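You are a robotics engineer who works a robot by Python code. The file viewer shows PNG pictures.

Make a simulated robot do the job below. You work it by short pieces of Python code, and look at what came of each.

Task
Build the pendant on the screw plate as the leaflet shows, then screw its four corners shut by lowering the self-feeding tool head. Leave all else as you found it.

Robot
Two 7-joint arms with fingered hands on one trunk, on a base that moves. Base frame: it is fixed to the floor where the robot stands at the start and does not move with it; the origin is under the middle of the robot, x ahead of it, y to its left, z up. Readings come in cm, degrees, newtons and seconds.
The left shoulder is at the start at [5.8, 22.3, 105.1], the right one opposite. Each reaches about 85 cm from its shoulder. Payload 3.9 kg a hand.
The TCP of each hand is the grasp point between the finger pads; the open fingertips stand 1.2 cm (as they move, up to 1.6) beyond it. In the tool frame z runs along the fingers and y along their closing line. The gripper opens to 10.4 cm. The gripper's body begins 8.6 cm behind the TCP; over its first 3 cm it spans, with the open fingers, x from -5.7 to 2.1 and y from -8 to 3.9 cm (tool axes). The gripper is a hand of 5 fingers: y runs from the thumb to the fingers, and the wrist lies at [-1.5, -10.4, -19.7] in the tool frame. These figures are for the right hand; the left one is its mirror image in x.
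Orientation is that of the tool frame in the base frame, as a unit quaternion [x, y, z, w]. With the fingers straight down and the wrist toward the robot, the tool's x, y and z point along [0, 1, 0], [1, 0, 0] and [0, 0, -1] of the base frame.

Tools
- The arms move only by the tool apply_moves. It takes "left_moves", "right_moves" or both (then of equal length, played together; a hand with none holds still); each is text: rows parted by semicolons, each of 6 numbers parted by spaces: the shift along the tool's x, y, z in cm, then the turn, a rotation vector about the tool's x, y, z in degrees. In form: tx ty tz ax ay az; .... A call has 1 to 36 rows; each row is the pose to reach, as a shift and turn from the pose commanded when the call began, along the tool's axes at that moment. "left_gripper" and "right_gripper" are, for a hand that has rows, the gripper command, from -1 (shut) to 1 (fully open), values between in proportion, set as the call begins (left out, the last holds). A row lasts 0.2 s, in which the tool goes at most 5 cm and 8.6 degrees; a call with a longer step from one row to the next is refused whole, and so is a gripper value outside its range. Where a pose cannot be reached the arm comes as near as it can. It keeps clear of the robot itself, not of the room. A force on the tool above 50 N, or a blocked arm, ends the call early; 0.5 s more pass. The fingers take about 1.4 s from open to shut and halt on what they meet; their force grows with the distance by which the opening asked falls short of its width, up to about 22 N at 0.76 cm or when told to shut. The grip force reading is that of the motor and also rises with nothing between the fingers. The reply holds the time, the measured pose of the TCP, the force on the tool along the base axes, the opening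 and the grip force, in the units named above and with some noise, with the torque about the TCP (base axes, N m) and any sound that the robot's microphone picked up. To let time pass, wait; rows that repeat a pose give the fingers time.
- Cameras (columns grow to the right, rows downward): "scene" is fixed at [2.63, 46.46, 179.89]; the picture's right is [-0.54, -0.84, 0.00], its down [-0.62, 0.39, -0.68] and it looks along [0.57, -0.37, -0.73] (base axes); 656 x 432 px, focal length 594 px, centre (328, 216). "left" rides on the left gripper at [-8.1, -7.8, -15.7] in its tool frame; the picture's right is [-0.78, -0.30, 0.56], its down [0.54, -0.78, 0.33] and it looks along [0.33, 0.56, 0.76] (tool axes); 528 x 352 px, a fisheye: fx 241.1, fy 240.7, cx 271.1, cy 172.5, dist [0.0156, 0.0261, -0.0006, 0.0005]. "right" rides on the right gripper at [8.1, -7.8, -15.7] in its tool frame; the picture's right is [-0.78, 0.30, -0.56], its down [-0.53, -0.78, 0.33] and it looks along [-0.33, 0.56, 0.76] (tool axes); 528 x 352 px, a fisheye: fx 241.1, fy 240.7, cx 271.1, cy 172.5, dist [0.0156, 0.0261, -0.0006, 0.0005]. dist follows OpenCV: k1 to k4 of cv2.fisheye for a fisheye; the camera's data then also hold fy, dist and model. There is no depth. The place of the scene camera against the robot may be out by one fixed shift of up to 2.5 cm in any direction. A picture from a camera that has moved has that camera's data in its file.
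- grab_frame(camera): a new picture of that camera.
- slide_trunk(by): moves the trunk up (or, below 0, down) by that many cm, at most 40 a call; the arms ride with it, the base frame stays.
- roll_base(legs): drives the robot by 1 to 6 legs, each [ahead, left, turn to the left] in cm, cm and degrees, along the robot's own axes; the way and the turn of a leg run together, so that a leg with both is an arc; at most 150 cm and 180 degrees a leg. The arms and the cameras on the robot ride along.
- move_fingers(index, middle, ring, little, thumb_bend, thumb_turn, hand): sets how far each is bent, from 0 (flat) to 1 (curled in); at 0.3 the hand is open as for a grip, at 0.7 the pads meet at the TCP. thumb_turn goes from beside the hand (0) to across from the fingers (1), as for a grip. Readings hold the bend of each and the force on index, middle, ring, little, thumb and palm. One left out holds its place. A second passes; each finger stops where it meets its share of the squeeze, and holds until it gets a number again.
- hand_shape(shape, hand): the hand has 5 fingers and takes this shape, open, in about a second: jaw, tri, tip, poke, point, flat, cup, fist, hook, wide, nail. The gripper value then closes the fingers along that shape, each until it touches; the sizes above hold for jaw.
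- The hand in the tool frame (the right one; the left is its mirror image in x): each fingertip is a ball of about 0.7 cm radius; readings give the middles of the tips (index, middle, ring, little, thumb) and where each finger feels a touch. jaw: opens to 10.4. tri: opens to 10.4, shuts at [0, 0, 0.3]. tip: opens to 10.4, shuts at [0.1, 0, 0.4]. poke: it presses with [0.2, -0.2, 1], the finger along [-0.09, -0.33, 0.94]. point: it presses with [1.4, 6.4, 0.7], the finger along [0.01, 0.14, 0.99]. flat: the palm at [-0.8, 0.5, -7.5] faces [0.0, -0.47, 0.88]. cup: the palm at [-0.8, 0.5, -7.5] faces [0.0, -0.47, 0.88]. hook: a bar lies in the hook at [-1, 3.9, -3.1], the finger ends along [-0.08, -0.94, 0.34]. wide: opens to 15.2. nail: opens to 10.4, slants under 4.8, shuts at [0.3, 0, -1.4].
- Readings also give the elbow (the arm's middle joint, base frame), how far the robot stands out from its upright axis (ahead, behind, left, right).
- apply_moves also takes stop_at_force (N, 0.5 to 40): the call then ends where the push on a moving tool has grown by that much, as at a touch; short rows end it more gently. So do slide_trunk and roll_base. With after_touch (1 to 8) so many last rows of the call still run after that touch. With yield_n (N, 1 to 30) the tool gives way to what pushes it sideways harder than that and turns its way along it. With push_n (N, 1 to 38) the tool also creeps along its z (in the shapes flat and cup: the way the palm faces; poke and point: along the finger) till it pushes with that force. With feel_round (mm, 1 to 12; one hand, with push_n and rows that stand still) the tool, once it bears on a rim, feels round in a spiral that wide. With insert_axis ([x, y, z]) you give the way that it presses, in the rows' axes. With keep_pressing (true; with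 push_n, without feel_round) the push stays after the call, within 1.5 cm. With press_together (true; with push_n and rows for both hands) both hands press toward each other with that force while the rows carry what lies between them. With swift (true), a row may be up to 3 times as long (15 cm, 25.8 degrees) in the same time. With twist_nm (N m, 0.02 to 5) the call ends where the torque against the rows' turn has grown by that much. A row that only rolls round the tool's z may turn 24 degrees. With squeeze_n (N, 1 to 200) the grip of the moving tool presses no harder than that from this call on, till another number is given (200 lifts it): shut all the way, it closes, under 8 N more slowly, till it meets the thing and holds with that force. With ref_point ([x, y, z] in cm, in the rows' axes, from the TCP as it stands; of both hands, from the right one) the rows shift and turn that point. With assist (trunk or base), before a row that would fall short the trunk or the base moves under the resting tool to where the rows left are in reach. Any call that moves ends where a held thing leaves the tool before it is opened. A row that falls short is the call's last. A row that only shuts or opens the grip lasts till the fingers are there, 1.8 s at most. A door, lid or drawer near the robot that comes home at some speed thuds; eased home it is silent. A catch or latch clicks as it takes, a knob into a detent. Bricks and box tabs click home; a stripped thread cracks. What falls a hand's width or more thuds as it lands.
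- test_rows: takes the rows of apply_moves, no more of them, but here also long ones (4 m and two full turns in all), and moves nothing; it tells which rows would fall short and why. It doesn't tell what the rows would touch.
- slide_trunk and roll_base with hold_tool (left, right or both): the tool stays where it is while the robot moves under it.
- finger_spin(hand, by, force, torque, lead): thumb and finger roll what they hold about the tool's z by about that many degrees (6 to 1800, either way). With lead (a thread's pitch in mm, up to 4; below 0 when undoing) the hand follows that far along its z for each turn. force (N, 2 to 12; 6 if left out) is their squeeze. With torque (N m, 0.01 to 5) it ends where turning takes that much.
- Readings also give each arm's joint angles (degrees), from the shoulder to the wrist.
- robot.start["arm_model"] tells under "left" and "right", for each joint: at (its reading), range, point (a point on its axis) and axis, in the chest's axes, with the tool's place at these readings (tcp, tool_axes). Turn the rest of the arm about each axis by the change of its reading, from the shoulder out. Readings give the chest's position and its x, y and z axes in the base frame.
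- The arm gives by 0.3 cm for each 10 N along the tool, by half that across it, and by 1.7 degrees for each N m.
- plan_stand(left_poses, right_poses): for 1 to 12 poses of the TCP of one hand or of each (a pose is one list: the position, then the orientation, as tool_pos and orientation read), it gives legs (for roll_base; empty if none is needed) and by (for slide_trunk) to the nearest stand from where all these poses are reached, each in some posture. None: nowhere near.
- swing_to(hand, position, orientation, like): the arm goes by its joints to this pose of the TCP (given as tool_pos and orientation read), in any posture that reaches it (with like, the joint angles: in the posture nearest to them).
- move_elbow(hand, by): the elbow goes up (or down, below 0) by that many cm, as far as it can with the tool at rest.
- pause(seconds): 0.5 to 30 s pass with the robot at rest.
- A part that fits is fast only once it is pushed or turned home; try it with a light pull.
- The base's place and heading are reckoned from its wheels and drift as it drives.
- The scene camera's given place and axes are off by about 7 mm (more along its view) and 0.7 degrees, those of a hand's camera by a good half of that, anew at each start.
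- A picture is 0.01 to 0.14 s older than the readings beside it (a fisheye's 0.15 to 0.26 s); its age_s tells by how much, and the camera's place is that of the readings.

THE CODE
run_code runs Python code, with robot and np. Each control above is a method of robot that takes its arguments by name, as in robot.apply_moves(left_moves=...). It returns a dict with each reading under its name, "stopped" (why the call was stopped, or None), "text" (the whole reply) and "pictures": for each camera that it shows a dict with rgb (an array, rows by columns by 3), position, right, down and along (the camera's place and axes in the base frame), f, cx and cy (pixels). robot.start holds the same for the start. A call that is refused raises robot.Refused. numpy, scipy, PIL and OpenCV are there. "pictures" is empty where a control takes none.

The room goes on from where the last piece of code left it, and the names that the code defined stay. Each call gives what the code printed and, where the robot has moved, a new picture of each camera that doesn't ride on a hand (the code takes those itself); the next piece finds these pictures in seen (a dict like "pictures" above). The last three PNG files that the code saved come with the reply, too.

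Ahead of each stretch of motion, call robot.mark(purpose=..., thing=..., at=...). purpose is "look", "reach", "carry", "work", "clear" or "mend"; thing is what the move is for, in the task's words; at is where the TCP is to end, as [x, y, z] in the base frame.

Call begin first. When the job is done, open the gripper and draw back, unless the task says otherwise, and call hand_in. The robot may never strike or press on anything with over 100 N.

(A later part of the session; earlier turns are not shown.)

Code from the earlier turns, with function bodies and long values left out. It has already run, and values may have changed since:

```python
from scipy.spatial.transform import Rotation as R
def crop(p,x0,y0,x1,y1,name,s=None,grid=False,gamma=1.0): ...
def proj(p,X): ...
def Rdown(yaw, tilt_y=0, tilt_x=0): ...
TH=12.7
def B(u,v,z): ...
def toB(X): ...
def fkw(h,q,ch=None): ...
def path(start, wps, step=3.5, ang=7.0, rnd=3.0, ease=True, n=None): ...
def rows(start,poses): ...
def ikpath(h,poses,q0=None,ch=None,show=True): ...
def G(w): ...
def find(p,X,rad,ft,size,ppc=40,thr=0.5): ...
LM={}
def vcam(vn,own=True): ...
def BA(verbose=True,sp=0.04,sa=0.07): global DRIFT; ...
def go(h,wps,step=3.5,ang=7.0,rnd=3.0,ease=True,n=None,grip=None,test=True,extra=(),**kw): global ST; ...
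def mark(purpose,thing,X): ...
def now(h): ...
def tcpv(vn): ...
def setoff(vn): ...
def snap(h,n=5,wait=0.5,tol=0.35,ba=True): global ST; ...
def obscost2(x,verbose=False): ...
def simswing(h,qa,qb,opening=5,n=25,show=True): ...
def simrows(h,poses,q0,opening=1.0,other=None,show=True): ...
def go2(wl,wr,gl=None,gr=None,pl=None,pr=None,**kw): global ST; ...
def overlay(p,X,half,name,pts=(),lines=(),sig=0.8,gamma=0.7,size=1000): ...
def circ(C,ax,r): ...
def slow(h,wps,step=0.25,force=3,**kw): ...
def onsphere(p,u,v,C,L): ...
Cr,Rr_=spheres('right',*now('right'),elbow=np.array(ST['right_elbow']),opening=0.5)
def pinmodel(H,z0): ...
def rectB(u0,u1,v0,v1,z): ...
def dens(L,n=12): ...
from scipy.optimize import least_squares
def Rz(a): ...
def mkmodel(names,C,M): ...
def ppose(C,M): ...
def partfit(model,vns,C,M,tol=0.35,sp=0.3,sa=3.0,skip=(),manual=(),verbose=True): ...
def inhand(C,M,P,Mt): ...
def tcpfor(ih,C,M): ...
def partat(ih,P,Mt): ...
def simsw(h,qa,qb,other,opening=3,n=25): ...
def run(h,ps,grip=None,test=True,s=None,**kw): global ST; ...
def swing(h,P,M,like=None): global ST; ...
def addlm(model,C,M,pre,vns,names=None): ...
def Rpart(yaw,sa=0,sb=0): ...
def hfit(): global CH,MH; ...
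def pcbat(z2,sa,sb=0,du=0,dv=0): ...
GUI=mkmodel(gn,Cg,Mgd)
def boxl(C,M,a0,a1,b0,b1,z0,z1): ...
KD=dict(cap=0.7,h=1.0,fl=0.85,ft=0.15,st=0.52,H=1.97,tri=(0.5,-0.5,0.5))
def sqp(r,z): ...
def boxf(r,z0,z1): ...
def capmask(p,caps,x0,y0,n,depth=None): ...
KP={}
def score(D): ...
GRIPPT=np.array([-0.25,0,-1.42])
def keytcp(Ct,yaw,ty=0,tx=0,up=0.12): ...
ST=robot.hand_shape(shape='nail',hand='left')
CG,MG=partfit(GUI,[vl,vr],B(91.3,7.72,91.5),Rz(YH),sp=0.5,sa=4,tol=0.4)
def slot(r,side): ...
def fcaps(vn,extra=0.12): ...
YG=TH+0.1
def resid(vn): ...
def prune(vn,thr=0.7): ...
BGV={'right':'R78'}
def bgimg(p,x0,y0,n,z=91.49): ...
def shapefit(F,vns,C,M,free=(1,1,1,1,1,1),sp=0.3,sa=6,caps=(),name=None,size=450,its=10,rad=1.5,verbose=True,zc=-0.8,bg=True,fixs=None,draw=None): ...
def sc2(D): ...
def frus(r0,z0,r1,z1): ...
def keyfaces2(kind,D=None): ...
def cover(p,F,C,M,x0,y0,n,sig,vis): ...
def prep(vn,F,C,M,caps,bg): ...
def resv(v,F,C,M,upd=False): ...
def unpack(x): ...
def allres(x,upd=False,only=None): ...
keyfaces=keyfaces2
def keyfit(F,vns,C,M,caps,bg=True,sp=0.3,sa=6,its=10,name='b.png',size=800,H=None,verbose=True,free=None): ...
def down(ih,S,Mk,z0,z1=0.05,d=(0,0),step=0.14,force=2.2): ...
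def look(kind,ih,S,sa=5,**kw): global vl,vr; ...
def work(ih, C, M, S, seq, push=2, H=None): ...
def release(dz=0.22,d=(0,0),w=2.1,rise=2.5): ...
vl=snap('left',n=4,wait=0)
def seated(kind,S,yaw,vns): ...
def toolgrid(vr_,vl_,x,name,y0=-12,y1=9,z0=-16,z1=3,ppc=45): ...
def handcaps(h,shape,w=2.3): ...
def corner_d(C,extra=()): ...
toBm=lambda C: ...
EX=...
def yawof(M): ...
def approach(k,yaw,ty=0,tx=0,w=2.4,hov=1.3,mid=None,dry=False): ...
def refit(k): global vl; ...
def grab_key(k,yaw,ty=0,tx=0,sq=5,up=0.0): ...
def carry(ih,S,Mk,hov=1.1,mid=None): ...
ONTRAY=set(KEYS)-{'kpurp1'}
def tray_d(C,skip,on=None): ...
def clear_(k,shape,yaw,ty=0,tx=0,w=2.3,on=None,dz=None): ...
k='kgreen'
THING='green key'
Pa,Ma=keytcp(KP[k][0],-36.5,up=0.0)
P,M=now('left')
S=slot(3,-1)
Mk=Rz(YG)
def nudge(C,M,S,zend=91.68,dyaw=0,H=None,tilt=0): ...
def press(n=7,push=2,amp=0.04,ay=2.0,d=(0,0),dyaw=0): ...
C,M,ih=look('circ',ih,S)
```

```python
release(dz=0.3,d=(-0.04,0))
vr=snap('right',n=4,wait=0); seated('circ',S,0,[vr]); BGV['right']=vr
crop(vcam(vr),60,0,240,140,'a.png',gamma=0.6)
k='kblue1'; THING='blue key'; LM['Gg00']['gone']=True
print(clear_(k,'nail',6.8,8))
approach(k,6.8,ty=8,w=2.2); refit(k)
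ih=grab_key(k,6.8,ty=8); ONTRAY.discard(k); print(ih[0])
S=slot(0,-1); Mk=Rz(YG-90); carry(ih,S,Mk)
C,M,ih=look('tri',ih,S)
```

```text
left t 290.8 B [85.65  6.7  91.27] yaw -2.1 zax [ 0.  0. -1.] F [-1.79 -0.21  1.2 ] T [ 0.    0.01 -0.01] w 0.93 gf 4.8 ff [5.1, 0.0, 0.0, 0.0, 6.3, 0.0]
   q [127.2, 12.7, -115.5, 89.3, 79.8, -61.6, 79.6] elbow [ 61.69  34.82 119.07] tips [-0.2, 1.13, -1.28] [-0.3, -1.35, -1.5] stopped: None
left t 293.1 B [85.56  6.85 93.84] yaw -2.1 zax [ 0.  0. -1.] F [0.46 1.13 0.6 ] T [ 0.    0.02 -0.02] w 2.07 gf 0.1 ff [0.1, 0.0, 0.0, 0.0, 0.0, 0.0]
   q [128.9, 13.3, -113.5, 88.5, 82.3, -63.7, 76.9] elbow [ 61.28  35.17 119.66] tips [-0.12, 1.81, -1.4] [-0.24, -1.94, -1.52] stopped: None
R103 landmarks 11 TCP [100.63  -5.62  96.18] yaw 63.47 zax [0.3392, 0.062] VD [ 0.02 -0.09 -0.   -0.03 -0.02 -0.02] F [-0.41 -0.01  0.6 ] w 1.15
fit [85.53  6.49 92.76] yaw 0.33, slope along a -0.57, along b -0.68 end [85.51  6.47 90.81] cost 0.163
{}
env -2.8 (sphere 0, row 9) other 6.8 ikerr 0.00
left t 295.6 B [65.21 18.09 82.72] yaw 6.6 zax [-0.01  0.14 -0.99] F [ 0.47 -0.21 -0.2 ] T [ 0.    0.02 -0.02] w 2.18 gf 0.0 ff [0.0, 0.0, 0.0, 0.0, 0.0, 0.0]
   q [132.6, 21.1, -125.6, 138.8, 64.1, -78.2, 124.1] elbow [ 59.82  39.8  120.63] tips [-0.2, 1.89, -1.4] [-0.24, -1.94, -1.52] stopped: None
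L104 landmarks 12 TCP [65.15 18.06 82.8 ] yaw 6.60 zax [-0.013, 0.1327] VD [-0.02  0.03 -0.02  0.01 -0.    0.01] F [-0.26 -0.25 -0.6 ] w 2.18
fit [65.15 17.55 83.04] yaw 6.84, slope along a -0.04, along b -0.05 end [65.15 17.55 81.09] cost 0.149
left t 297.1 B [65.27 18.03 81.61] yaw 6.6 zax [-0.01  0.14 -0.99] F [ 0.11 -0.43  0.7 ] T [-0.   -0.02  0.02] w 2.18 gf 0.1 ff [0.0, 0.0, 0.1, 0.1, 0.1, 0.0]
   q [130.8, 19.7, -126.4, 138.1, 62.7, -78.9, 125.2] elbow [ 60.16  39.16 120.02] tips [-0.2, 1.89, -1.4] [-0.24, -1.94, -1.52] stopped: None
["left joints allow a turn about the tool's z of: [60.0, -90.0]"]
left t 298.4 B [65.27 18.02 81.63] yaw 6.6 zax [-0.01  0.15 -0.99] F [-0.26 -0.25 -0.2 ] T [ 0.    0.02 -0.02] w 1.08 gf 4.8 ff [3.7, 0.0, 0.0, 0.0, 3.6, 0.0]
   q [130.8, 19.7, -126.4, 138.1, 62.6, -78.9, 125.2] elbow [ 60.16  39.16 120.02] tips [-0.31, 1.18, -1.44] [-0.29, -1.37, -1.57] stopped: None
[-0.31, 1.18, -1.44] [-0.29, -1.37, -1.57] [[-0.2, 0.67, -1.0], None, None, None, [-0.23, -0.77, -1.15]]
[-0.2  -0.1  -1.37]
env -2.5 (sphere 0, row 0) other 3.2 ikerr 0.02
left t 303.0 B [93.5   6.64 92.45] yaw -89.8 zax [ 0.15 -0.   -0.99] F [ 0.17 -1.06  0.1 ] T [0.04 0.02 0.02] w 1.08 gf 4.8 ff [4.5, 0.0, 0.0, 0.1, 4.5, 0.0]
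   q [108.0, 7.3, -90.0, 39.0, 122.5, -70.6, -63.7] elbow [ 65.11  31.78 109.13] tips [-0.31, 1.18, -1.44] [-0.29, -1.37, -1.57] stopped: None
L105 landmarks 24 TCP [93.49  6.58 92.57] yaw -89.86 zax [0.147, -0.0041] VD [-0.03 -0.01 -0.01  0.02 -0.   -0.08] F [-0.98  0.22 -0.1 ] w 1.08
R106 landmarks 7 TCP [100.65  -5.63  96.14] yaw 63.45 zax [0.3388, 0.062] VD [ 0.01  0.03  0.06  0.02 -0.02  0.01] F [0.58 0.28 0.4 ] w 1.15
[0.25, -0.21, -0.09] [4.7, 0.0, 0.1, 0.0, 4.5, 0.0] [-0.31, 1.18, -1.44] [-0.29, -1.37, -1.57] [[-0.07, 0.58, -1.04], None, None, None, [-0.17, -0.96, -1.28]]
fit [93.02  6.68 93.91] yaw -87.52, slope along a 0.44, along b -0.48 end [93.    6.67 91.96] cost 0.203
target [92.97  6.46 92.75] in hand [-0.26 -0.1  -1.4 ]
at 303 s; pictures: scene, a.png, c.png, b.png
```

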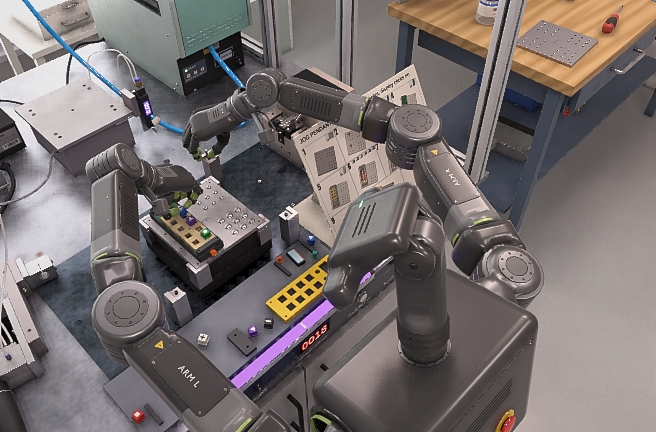

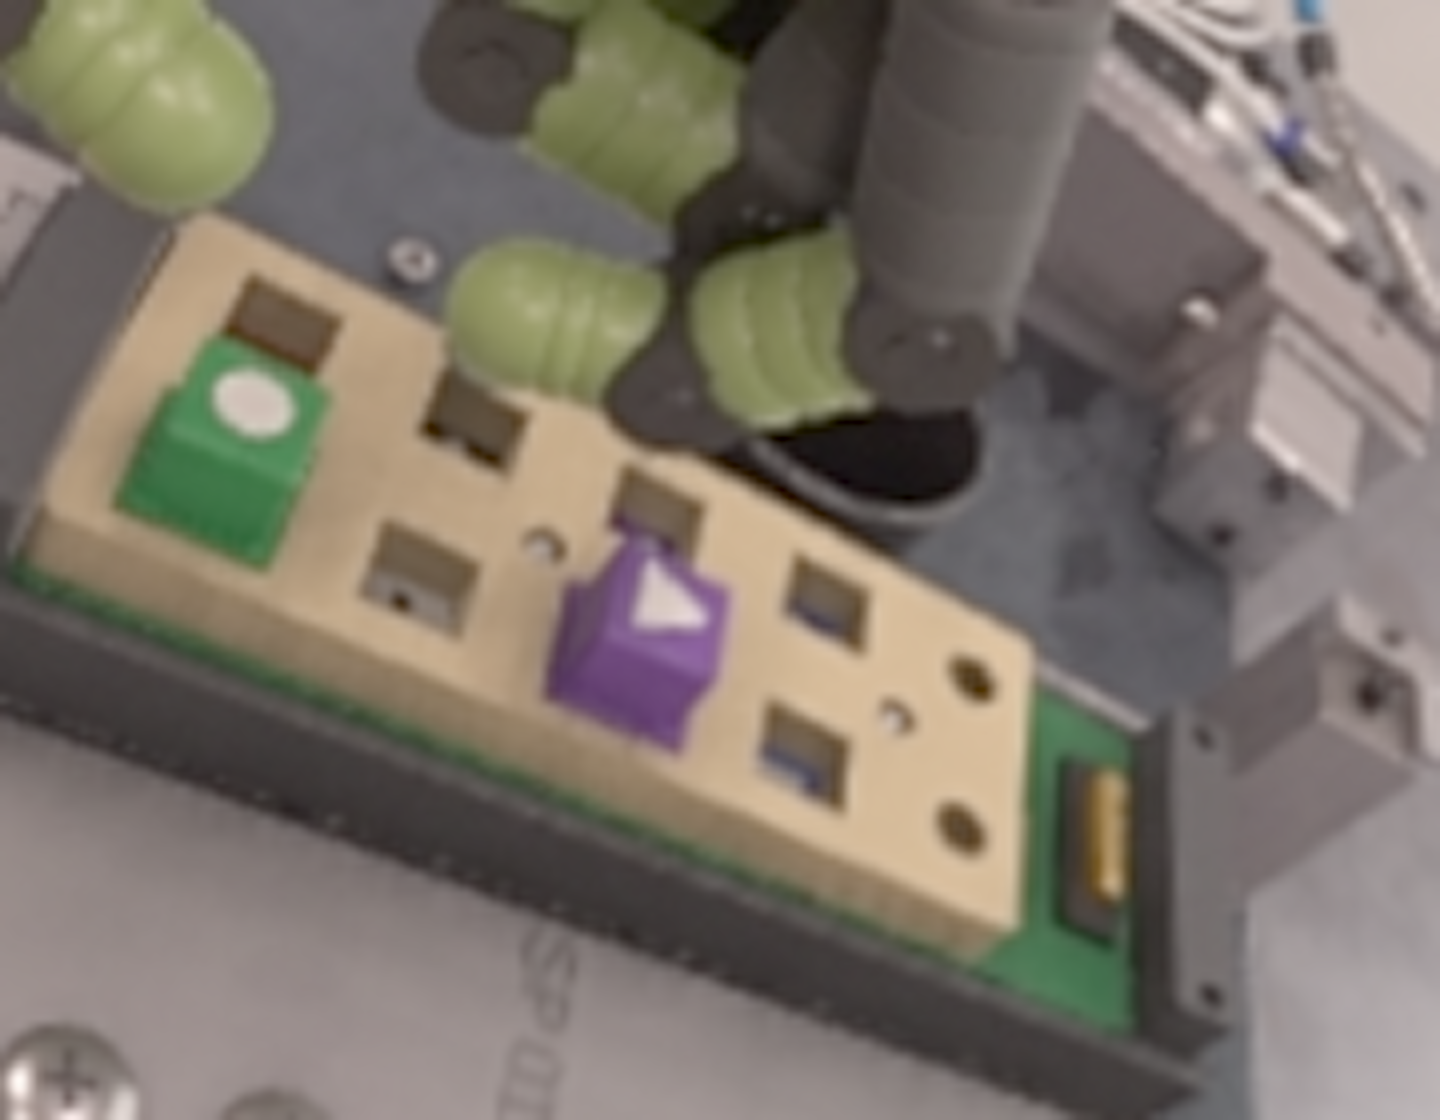

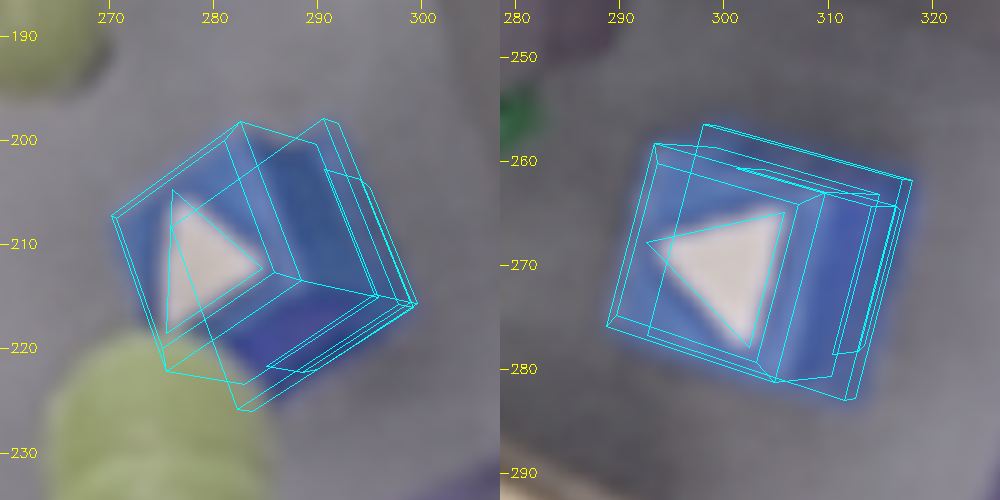

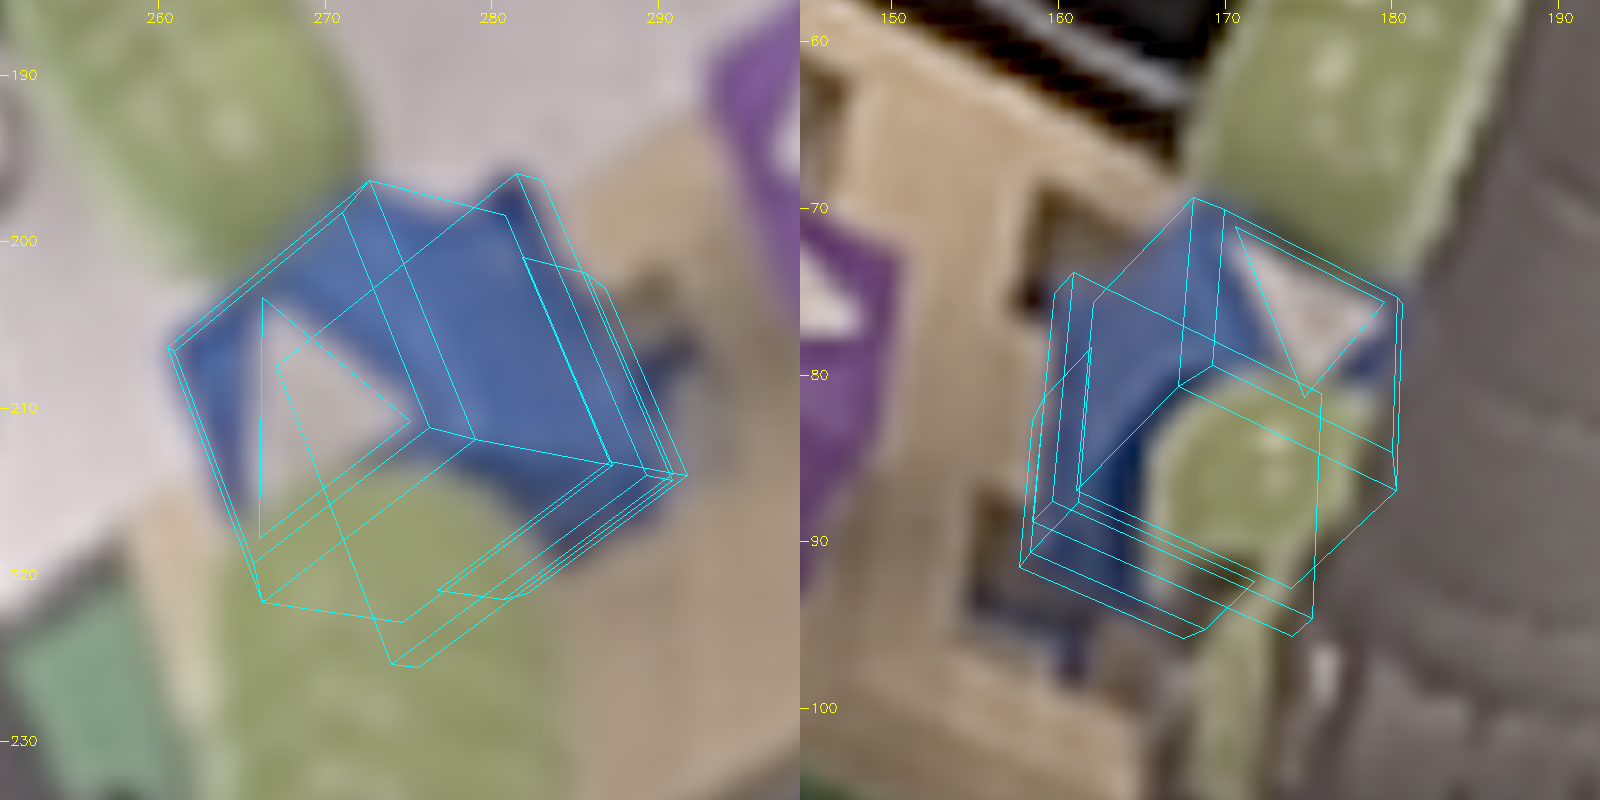

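```python
FILLED={'g10','g30'}
def guidefit(vns,extra=(),verbose=True):
    global CG,MG
    obs=[]; 
    for vn in vns:
        p=vcam(vn)
        for k,l in GUI.items():
            if k in FILLED or k in extra or k in ('gp0','gp1'): continue
            X=CG+MG@l['x']; f=find(p,X,l['rad'],l['ft'],l['size'])
            if f and np.linalg.norm(f[1]-X)<0.16 and abs(f[2]/l['size']-1)<0.13: obs.append((p,k,f[0],vn))
    C0=B(91.29,7.75,91.49)
    def res(x): return np.r_[np.concatenate([(proj(p,C0+x[:3]+Rz(TH+x[3])@(GUI[k]['x']*[1,1,0]))-uv)/0.2 for p,k,uv,vn in obs]+[[]]),x/[0.08,0.08,0.02,0.6]]
    r=least_squares(res,np.zeros(4),loss='cauchy'); x=r.x; CG=C0+x[:3]; MG=Rz(TH+x[3])
    if verbose: print('guide',toB(CG),round(x[3],2),[(o[3],o[1],round(float(np.hypot(*a))*0.2,1)) for o,a in zip(obs,r.fun[:-4].reshape(-1,2))])
def hole(k): return CG+MG@(GUI[k]['x']*[1,1,0])+[0,0,1.24]
guidefit(['R103']); print(toB(hole('g00')))
guidefit([vl,vr],extra=['g00']); print(toB(hole('g00')))
```

```text
guide [91.31  7.79 91.49] -0.46 [('R103', 'g00', 0.1), ('R103', 'g01', 0.2), ('R103', 'g20', 0.1), ('R103', 'gr0', 0.1), ('R103', 'gr1', 0.1)]
[93.    6.47 92.73]
guide [91.31  7.77 91.49] -0.3 [('L105', 'g01', 0.0), ('L105', 'g11', 0.3), ('L105', 'g20', 0.1), ('L105', 'g21', 0.1), ('L105', 'g31', 0.0), ('R106', 'g20', 0.2), ('R106', 'g21', 0.2)]
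[93.01  6.46 92.73]
at 303 s; pictures: none, as the robot has not moved
```

```python
def look(kind,ih,hk,sa=4,**kw):
    global vl,vr,S
    vl=snap('left',n=4); vr=snap('right',wait=0,n=4)
    if prune(vl)+prune(vr): BA(False,0.06,0.06); setoff(vl)
    print(ST['left_mean force'],ST['left_finger forces'],ST['left_fingertips'][0],ST['left_fingertips'][4])
    guidefit([vl,vr],extra=[hk],verbose=False); S=hole(hk)
    F=keyfaces(kind) if isinstance(kind,str) else kind
    C,M=keyfit(F,[vl,vr],*partat(ih,*tcpv(vl)),fcaps(vl),sa=sa,**kw); ih2=inhand(C,M,*tcpv(vl))
    print('target',toB(S),'in hand',ih2[0]); return C,M,ih2
S=hole('g00'); nudge(C,M,S,dyaw=-1.7)
C,M,ih=look('tri',ih,'g00')
```

```text
nudge [ 0.   -0.2  -0.28]
left t 304.3 B [93.54  6.37 92.33] yaw -91.6 zax [ 0.14 -0.01 -0.99] F [ 0.02  0.1  -0.3 ] T [-0.01  0.03  0.  ] w 1.08 gf 5.0 ff [4.6, 0.0, 0.1, 0.0, 4.5, 0.0]
   q [107.5, 5.9, -89.5, 36.4, 122.9, -72.1, -66.3] elbow [ 65.25  31.01 108.56] tips [-0.31, 1.18, -1.44] [-0.29, -1.37, -1.57] stopped: None
L107 landmarks 24 TCP [93.51  6.34 92.26] yaw -91.54 zax [0.1445, -0.0068] VD [ 0.05 -0.03  0.01  0.02 -0.    0.02] F [ 0.77  0.24 -0.1 ] w 1.08
R108 landmarks 7 TCP [100.65  -5.63  96.15] yaw 63.45 zax [0.3388, 0.0621] VD [ 0.    0.02  0.07  0.02 -0.02  0.  ] F [-0.16 -0.27  0.2 ] w 1.15
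[-0.15, 0.01, -0.21] [4.6, 0.0, 0.0, 0.0, 4.5, 0.0] [-0.31, 1.18, -1.44] [-0.29, -1.37, -1.57]
fit [93.04  6.49 93.59] yaw -90.12, slope along a 3.00, along b 0.50 end [93.05  6.39 91.64] cost 0.201
target [93.02  6.46 92.73] in hand [-0.28 -0.13 -1.38]
at 305 s; pictures: scene, b.png
```

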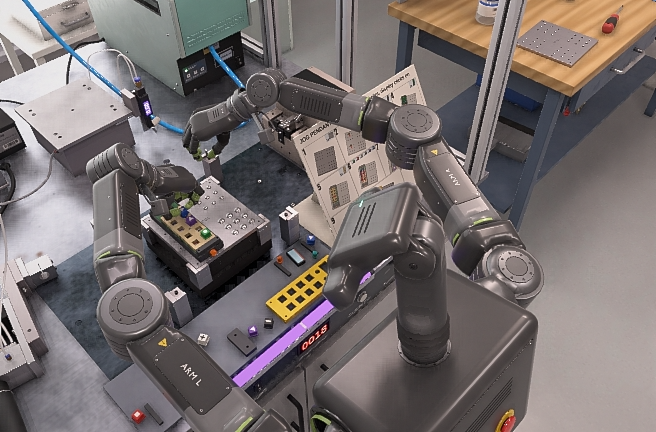

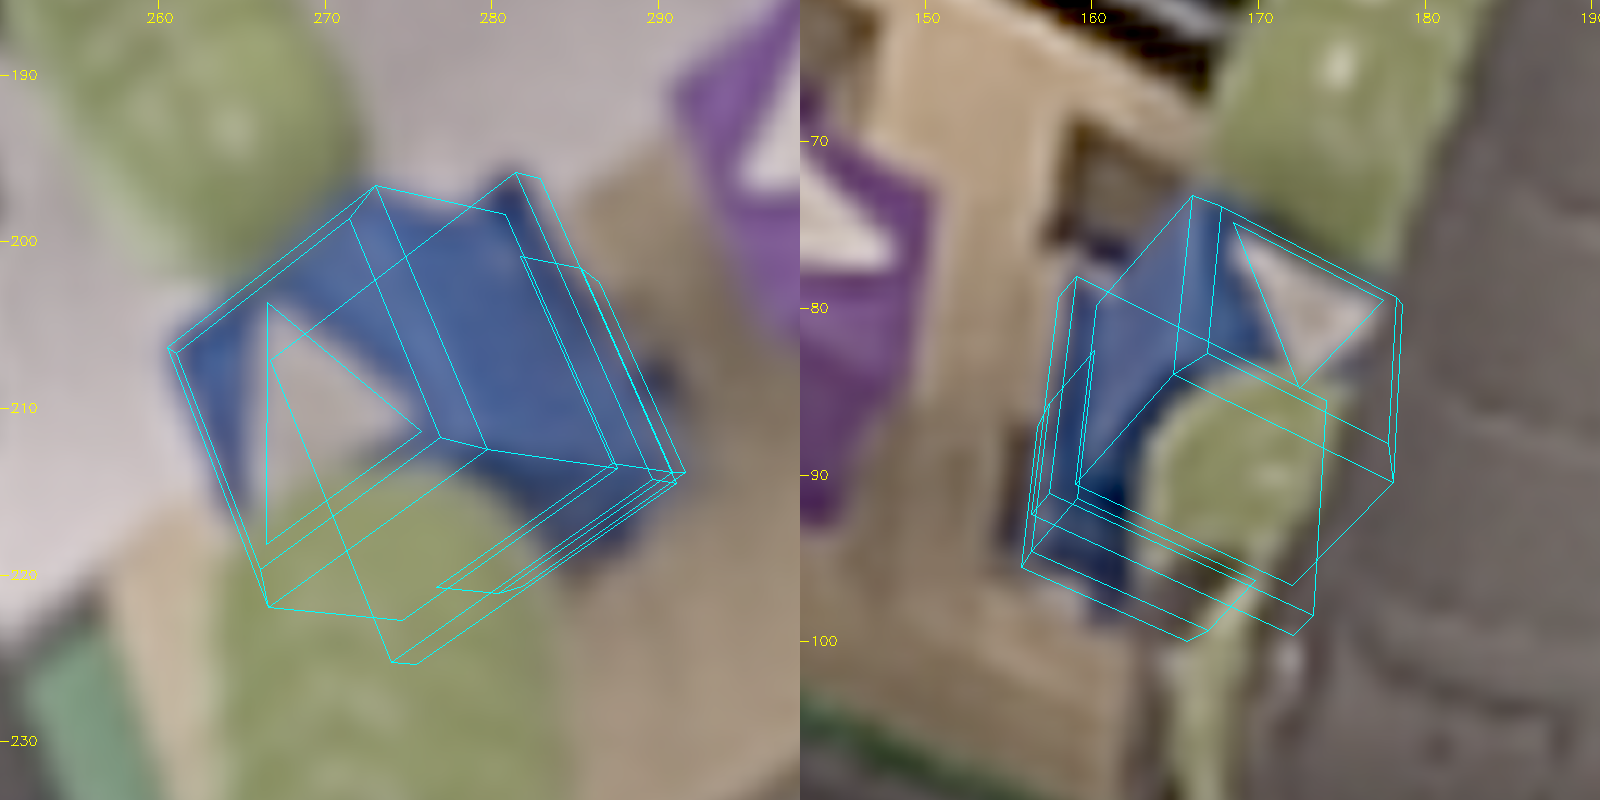

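```python
mark('work',THING,S-[0,0,1.4])
press(d=(-0.02,0.02),n=8)
C,M,ih=look('tri',ih,'g00')
```

```text
left t 306.8 B [93.5   6.38 91.52] yaw -91.3 zax [ 0.14 -0.01 -0.99] F [ 0.01 -0.41 -0.1 ] T [ 0.02 -0.01  0.03] w 1.08 gf 4.7 ff [4.4, 0.0, 0.0, 0.0, 4.3, 0.0]
   q [106.7, 6.4, -88.9, 37.4, 121.9, -71.5, -65.9] elbow [ 65.22  30.99 108.2 ] tips [-0.31, 1.18, -1.44] [-0.29, -1.37, -1.57] stopped: None
sank 0.76
L109 landmarks 23 TCP [93.43  6.38 91.61] yaw -91.42 zax [0.1424, -0.0076] VD [-0.07  0.   -0.04 -0.    0.02  0.05] F [-0.11 -0.49  0.2 ] w 1.08
R110 landmarks 7 TCP [100.64  -5.63  96.16] yaw 63.45 zax [0.3388, 0.0621] VD [ 0.01  0.02  0.05  0.02 -0.02  0.  ] F [-0.06 -0.7  -0.4 ] w 1.15
[-0.31, -0.05, -0.3] [4.6, 0.0, 0.1, 0.0, 4.4, 0.1] [-0.31, 1.18, -1.44] [-0.29, -1.37, -1.57]
fit [92.96  6.53 92.94] yaw -90.60, slope along a 4.73, along b -0.34 end [92.94  6.37 91.  ] cost 0.187
target [93.01  6.44 92.73] in hand [-0.28 -0.13 -1.39]
at 307 s; pictures: scene, b.png
```

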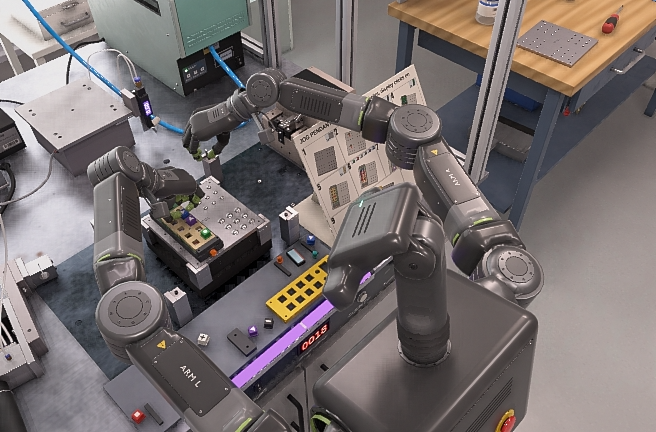

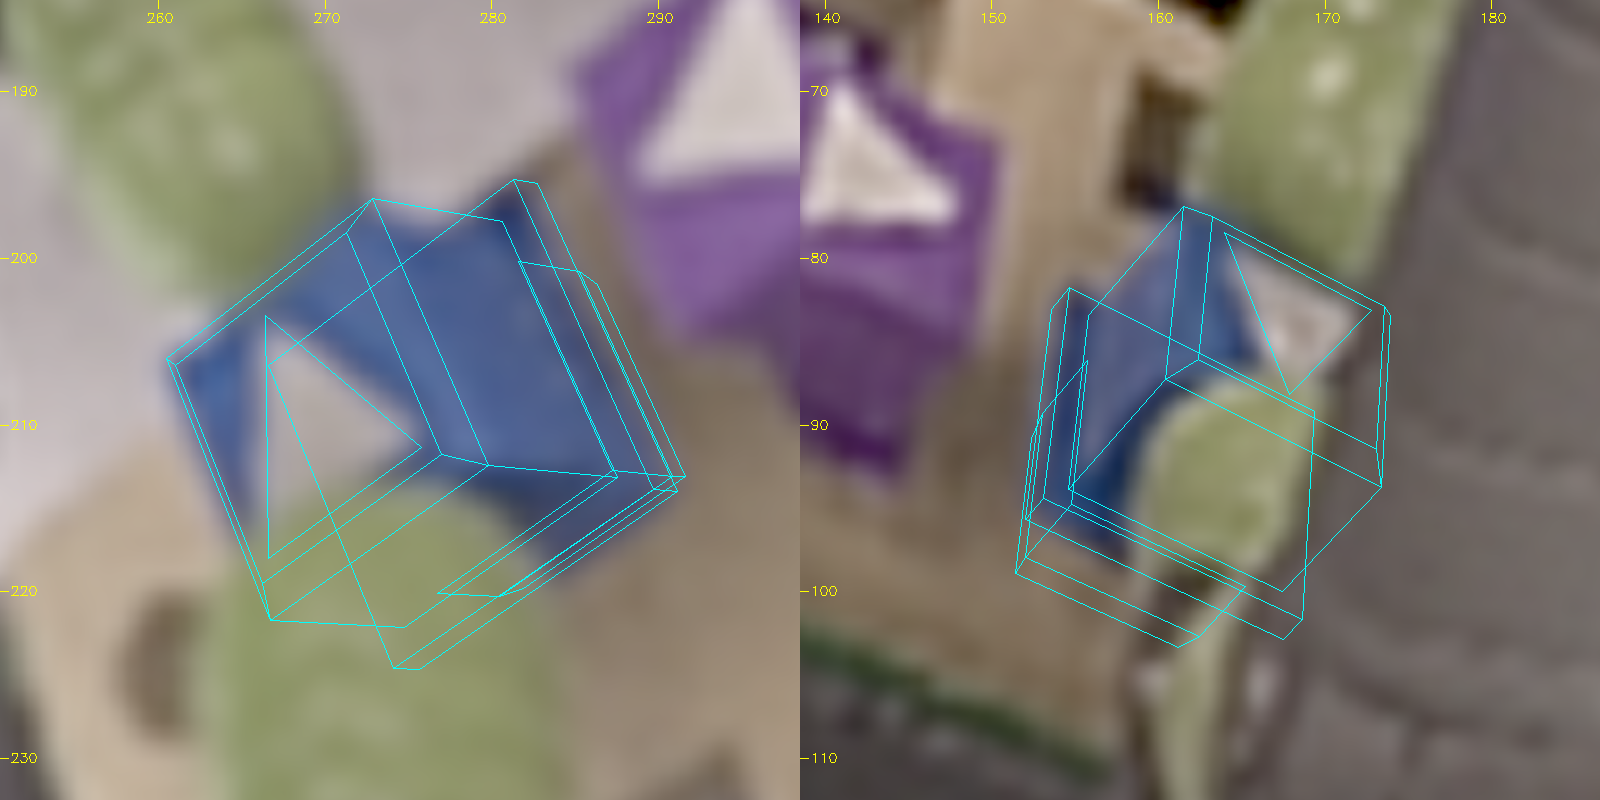

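```python
release(dz=0.15,rise=4.5); FILLED.add('g00')
vr=snap('right',n=4,wait=0); seated('tri',S,-90,[vr]); BGV['right']=vr
crop(vcam(vr),60,0,240,140,'a.png',gamma=0.6)
def tiptcp(Ct,yaw,ty=0,tx=0,dz=-0.25):
    M=Rdown(TH+yaw,ty,tx); return Ct+[0,0,dz]-M@np.array([-.05,0,.35]),M
def fullsim(h,ps,shape,w,other,q0=None,extra=(),show=True):
    Ch_,Rh,gp=handcaps(h,shape,w); o=ikpath(h,ps,q0 or ST[h+'_joint angles'],show=False)
    for i,((P,M),(q,e)) in enumerate(zip(ps,o)):
        C=P+Ch_@M.T; el=fkw(h,q)[2][3]; wr=P+M@np.array([1.5 if h=='left' else -1.5,-10.4,-19.7])
        C=np.vstack([C]+[wr+(el-wr)*f for f in (.2,.4,.6,.8,1)]); Rr=np.r_[Rh,4.7,5,5.3,5.5,5.8]
        d=(corner_d(C,extra)-Rr).min(1); do=(np.linalg.norm(C[:,None]-other[0][None],axis=2)-Rr[:,None]-other[1][None]).min()
        if show and (i%2==0 or i==len(ps)-1): print(i,np.round(toB(P),1),np.round(q).astype(int),round(e,1),np.round(d,1),'other %.1f'%do)
k='kblue2'; Pa,Ma=tiptcp(KP[k][0],39.2,-40); s=now('left')
ps=path(s,[(B(82,5,96),Rdown(TH-25,-15)),(Pa-Ma[:,2]*8,Ma),(Pa-Ma[:,2]*2.2,Ma)],step=4,ang=8,rnd=3)
fullsim('left',ps+[(Pa,Ma)],'tip',2.3,(Cr,Rr_),extra=list(EX.values()))
print(robot.test_rows(left_moves=rows(s,ps+[(Pa,Ma)]))['text'].split('\n')[0])
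```

```text
left t 308.1 B [93.5   6.46 91.4 ] yaw -91.3 zax [ 0.14 -0.01 -0.99] F [ 0.15 -0.24  0.1 ] T [ 0.02 -0.02  0.01] w 1.09 gf 4.8 ff [4.4, 0.1, 0.1, 0.0, 4.4, 0.0]
   q [106.5, 6.4, -88.9, 37.4, 121.8, -71.4, -66.0] elbow [ 65.27  31.12 108.21] tips [-0.3, 1.08, -1.48] [-0.29, -1.37, -1.57] stopped: None
left t 310.9 B [93.46  6.42 95.99] yaw -91.3 zax [ 0.14 -0.01 -0.99] F [0.04 0.2  0.2 ] T [ 0.03  0.01 -0.02] w 2.13 gf 0.0 ff [0.1, 0.1, 0.1, 0.1, 0.1, 0.0]
   q [110.2, 4.3, -86.6, 32.9, 121.6, -76.4, -65.5] elbow [ 64.96  29.78 110.01] tips [-0.17, 1.8, -1.39] [-0.27, -1.86, -1.46] stopped: None
R111 landmarks 10 TCP [100.64  -5.61  96.17] yaw 63.47 zax [0.339, 0.0621] VD [-0.   -0.    0.05  0.   -0.02  0.02] F [-0.31 -0.44  0.3 ] w 1.15
fit [93.01  6.44 92.69] yaw -90.63, slope along a 1.14, along b -1.23 end [92.97  6.4  90.74] cost 0.260
0 [92.8  6.4 96. ] [110   7 -87  37 121 -74 -61] 0.0 [19.1 17.7  5.5 19.2 25.7 22.3 27.4 22.9 21.4] other 4.7
2 [90.3  6.1 96. ] [112  15 -91  57 118 -63 -35] 0.0 [18.5 16.6  5.5 17.2 23.1 22.  25.8 21.4 19.8] other 6.3
4 [87.8  5.8 96. ] [115  21 -96  71 114 -54 -11] 0.0 [18.2 15.5  5.4 15.6 20.6 22.1 24.3 20.1 18.4] other 8.3
6 [85.3  5.4 96. ] [ 121   24 -103   82  108  -48   16] 0.0 [18.3 14.6  5.4 14.5 18.4 22.3 22.8 18.8 16.9] other 10.5
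8 [82.8  5.1 96. ] [ 127   25 -109   92  101  -45   43] 0.0 [18.4 14.   5.5 13.9 16.5 22.6 21.1 17.8 15.6] other 11.0
10 [80.4  2.9 94.9] [ 133   22 -116  102   85  -40   79] 0.0 [17.  11.7  4.6 12.6 14.1 21.  17.7 14.8 12.7] other 10.5
12 [78.2 -0.1 93.4] [ 134   17 -117  109   66  -47  117] 0.0 [13.9  8.7  3.2 11.  11.5 18.4 13.5 11.4  9.6] other 10.2
14 [76.  -3.1 91.9] [ 132    9 -114  113   58  -61  144] 0.0 [10.4  5.7  2.9  9.5  9.2 15.   9.7  8.6  7.6] other 10.9
16 [73.7 -6.1 90.3] [ 129   -2 -112  112   58  -75  165] 0.0 [ 7.1  3.9  4.4  8.   7.  12.   6.5  6.7  6.3] other 9.5
18 [72.9 -9.3 87.7] [ 109   -7 -101  105   47  -96  167] 0.0 [3.6 3.4 5.2 5.5 4.4 9.  3.5 4.3 5.1] other 6.8
20 [ 74.4 -11.3  84.7] [ 106  -11 -104   98   44  -93  167] 0.0 [1.8 1.7 4.  2.5 2.8 6.6 1.5 2.2 3.2] other 6.0
21 [ 75.3 -12.4  83. ] [ 104  -12 -106   94   43  -91  166] 0.0 [1.  0.8 3.7 0.8 1.6 5.3 1.3 0.8 2. ] other 6.0
every row is in reach
at 311 s; pictures: scene, b.png, a.png
```

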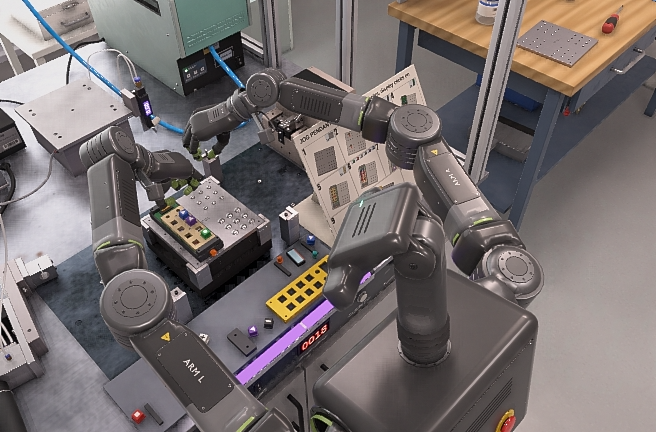

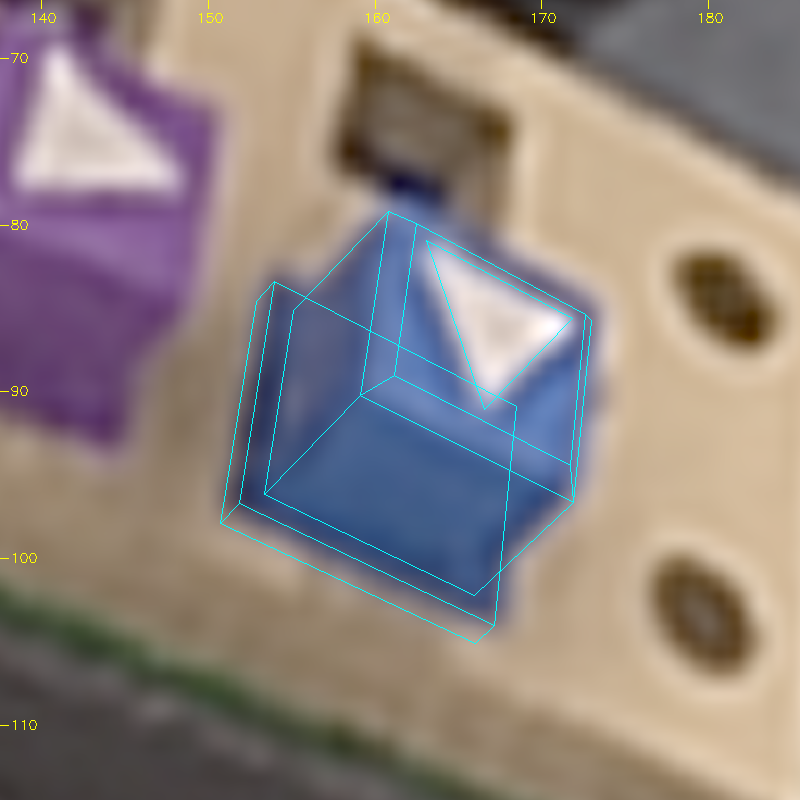

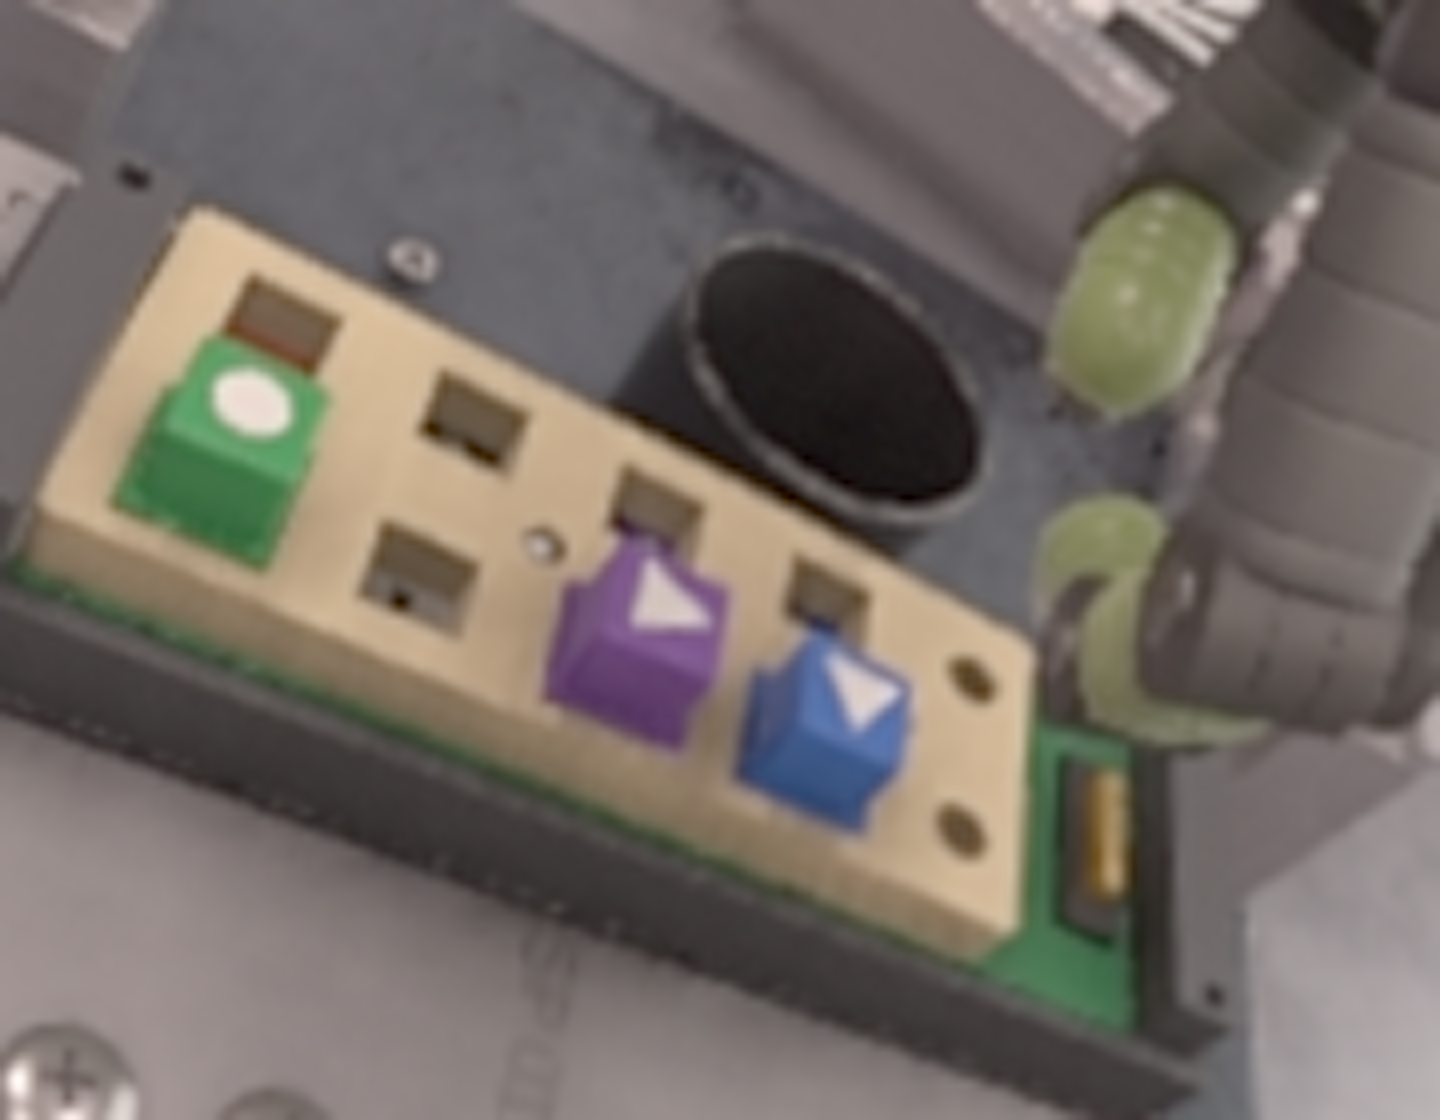

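```python
THING='second blue key'; mark('reach',THING,Pa)
ST=robot.hand_shape(shape='tip',hand='left')
run('left',ps,s=s,grip=G(2.3),stop_at_force=None) if False else run('left',ps,s=s,grip=G(2.3))
refit(k); print(ST['left_fingertips'])
crop(vcam(vl),120,40,450,330,'a.png',gamma=0.7)
```

```text
left t 317.8 B [ 74.43 -11.4   84.39] yaw 39.2 zax [ 0.41 -0.5  -0.76] F [-0.95 -1.02 -0.4 ] T [ 0.01 -0.    0.  ] w 2.26 gf 0.0 ff [0.0, 0.0, 0.0, 0.1, 0.0, 0.0]
   q [99.3, -9.9, -100.6, 97.6, 37.7, -96.7, 162.7] elbow [ 64.48  21.76 104.22] tips [0.01, 1.77, 0.36] [-0.03, -2.02, 0.27] stopped: None
L112 landmarks 11 TCP [ 74.42 -11.35  84.47] yaw 39.02 zax [0.4108, -0.4985] VD [-0.02  0.05 -0.01  0.02  0.02  0.02] F [-0.35 -0.64  0.3 ] w 2.26
fit [ 75.47 -12.6   83.05] yaw 127.79, slope along a -0.09, along b 0.15 end [ 75.47 -12.61  81.1 ] cost 0.215
[[0.01, 1.77, 0.36], [0.91, -0.44, -4.62], [2.53, -0.73, -5.64], [3.68, -0.83, -6.17], [-0.03, -2.02, 0.27]]
at 318 s; pictures: scene, c.png, a.png
```

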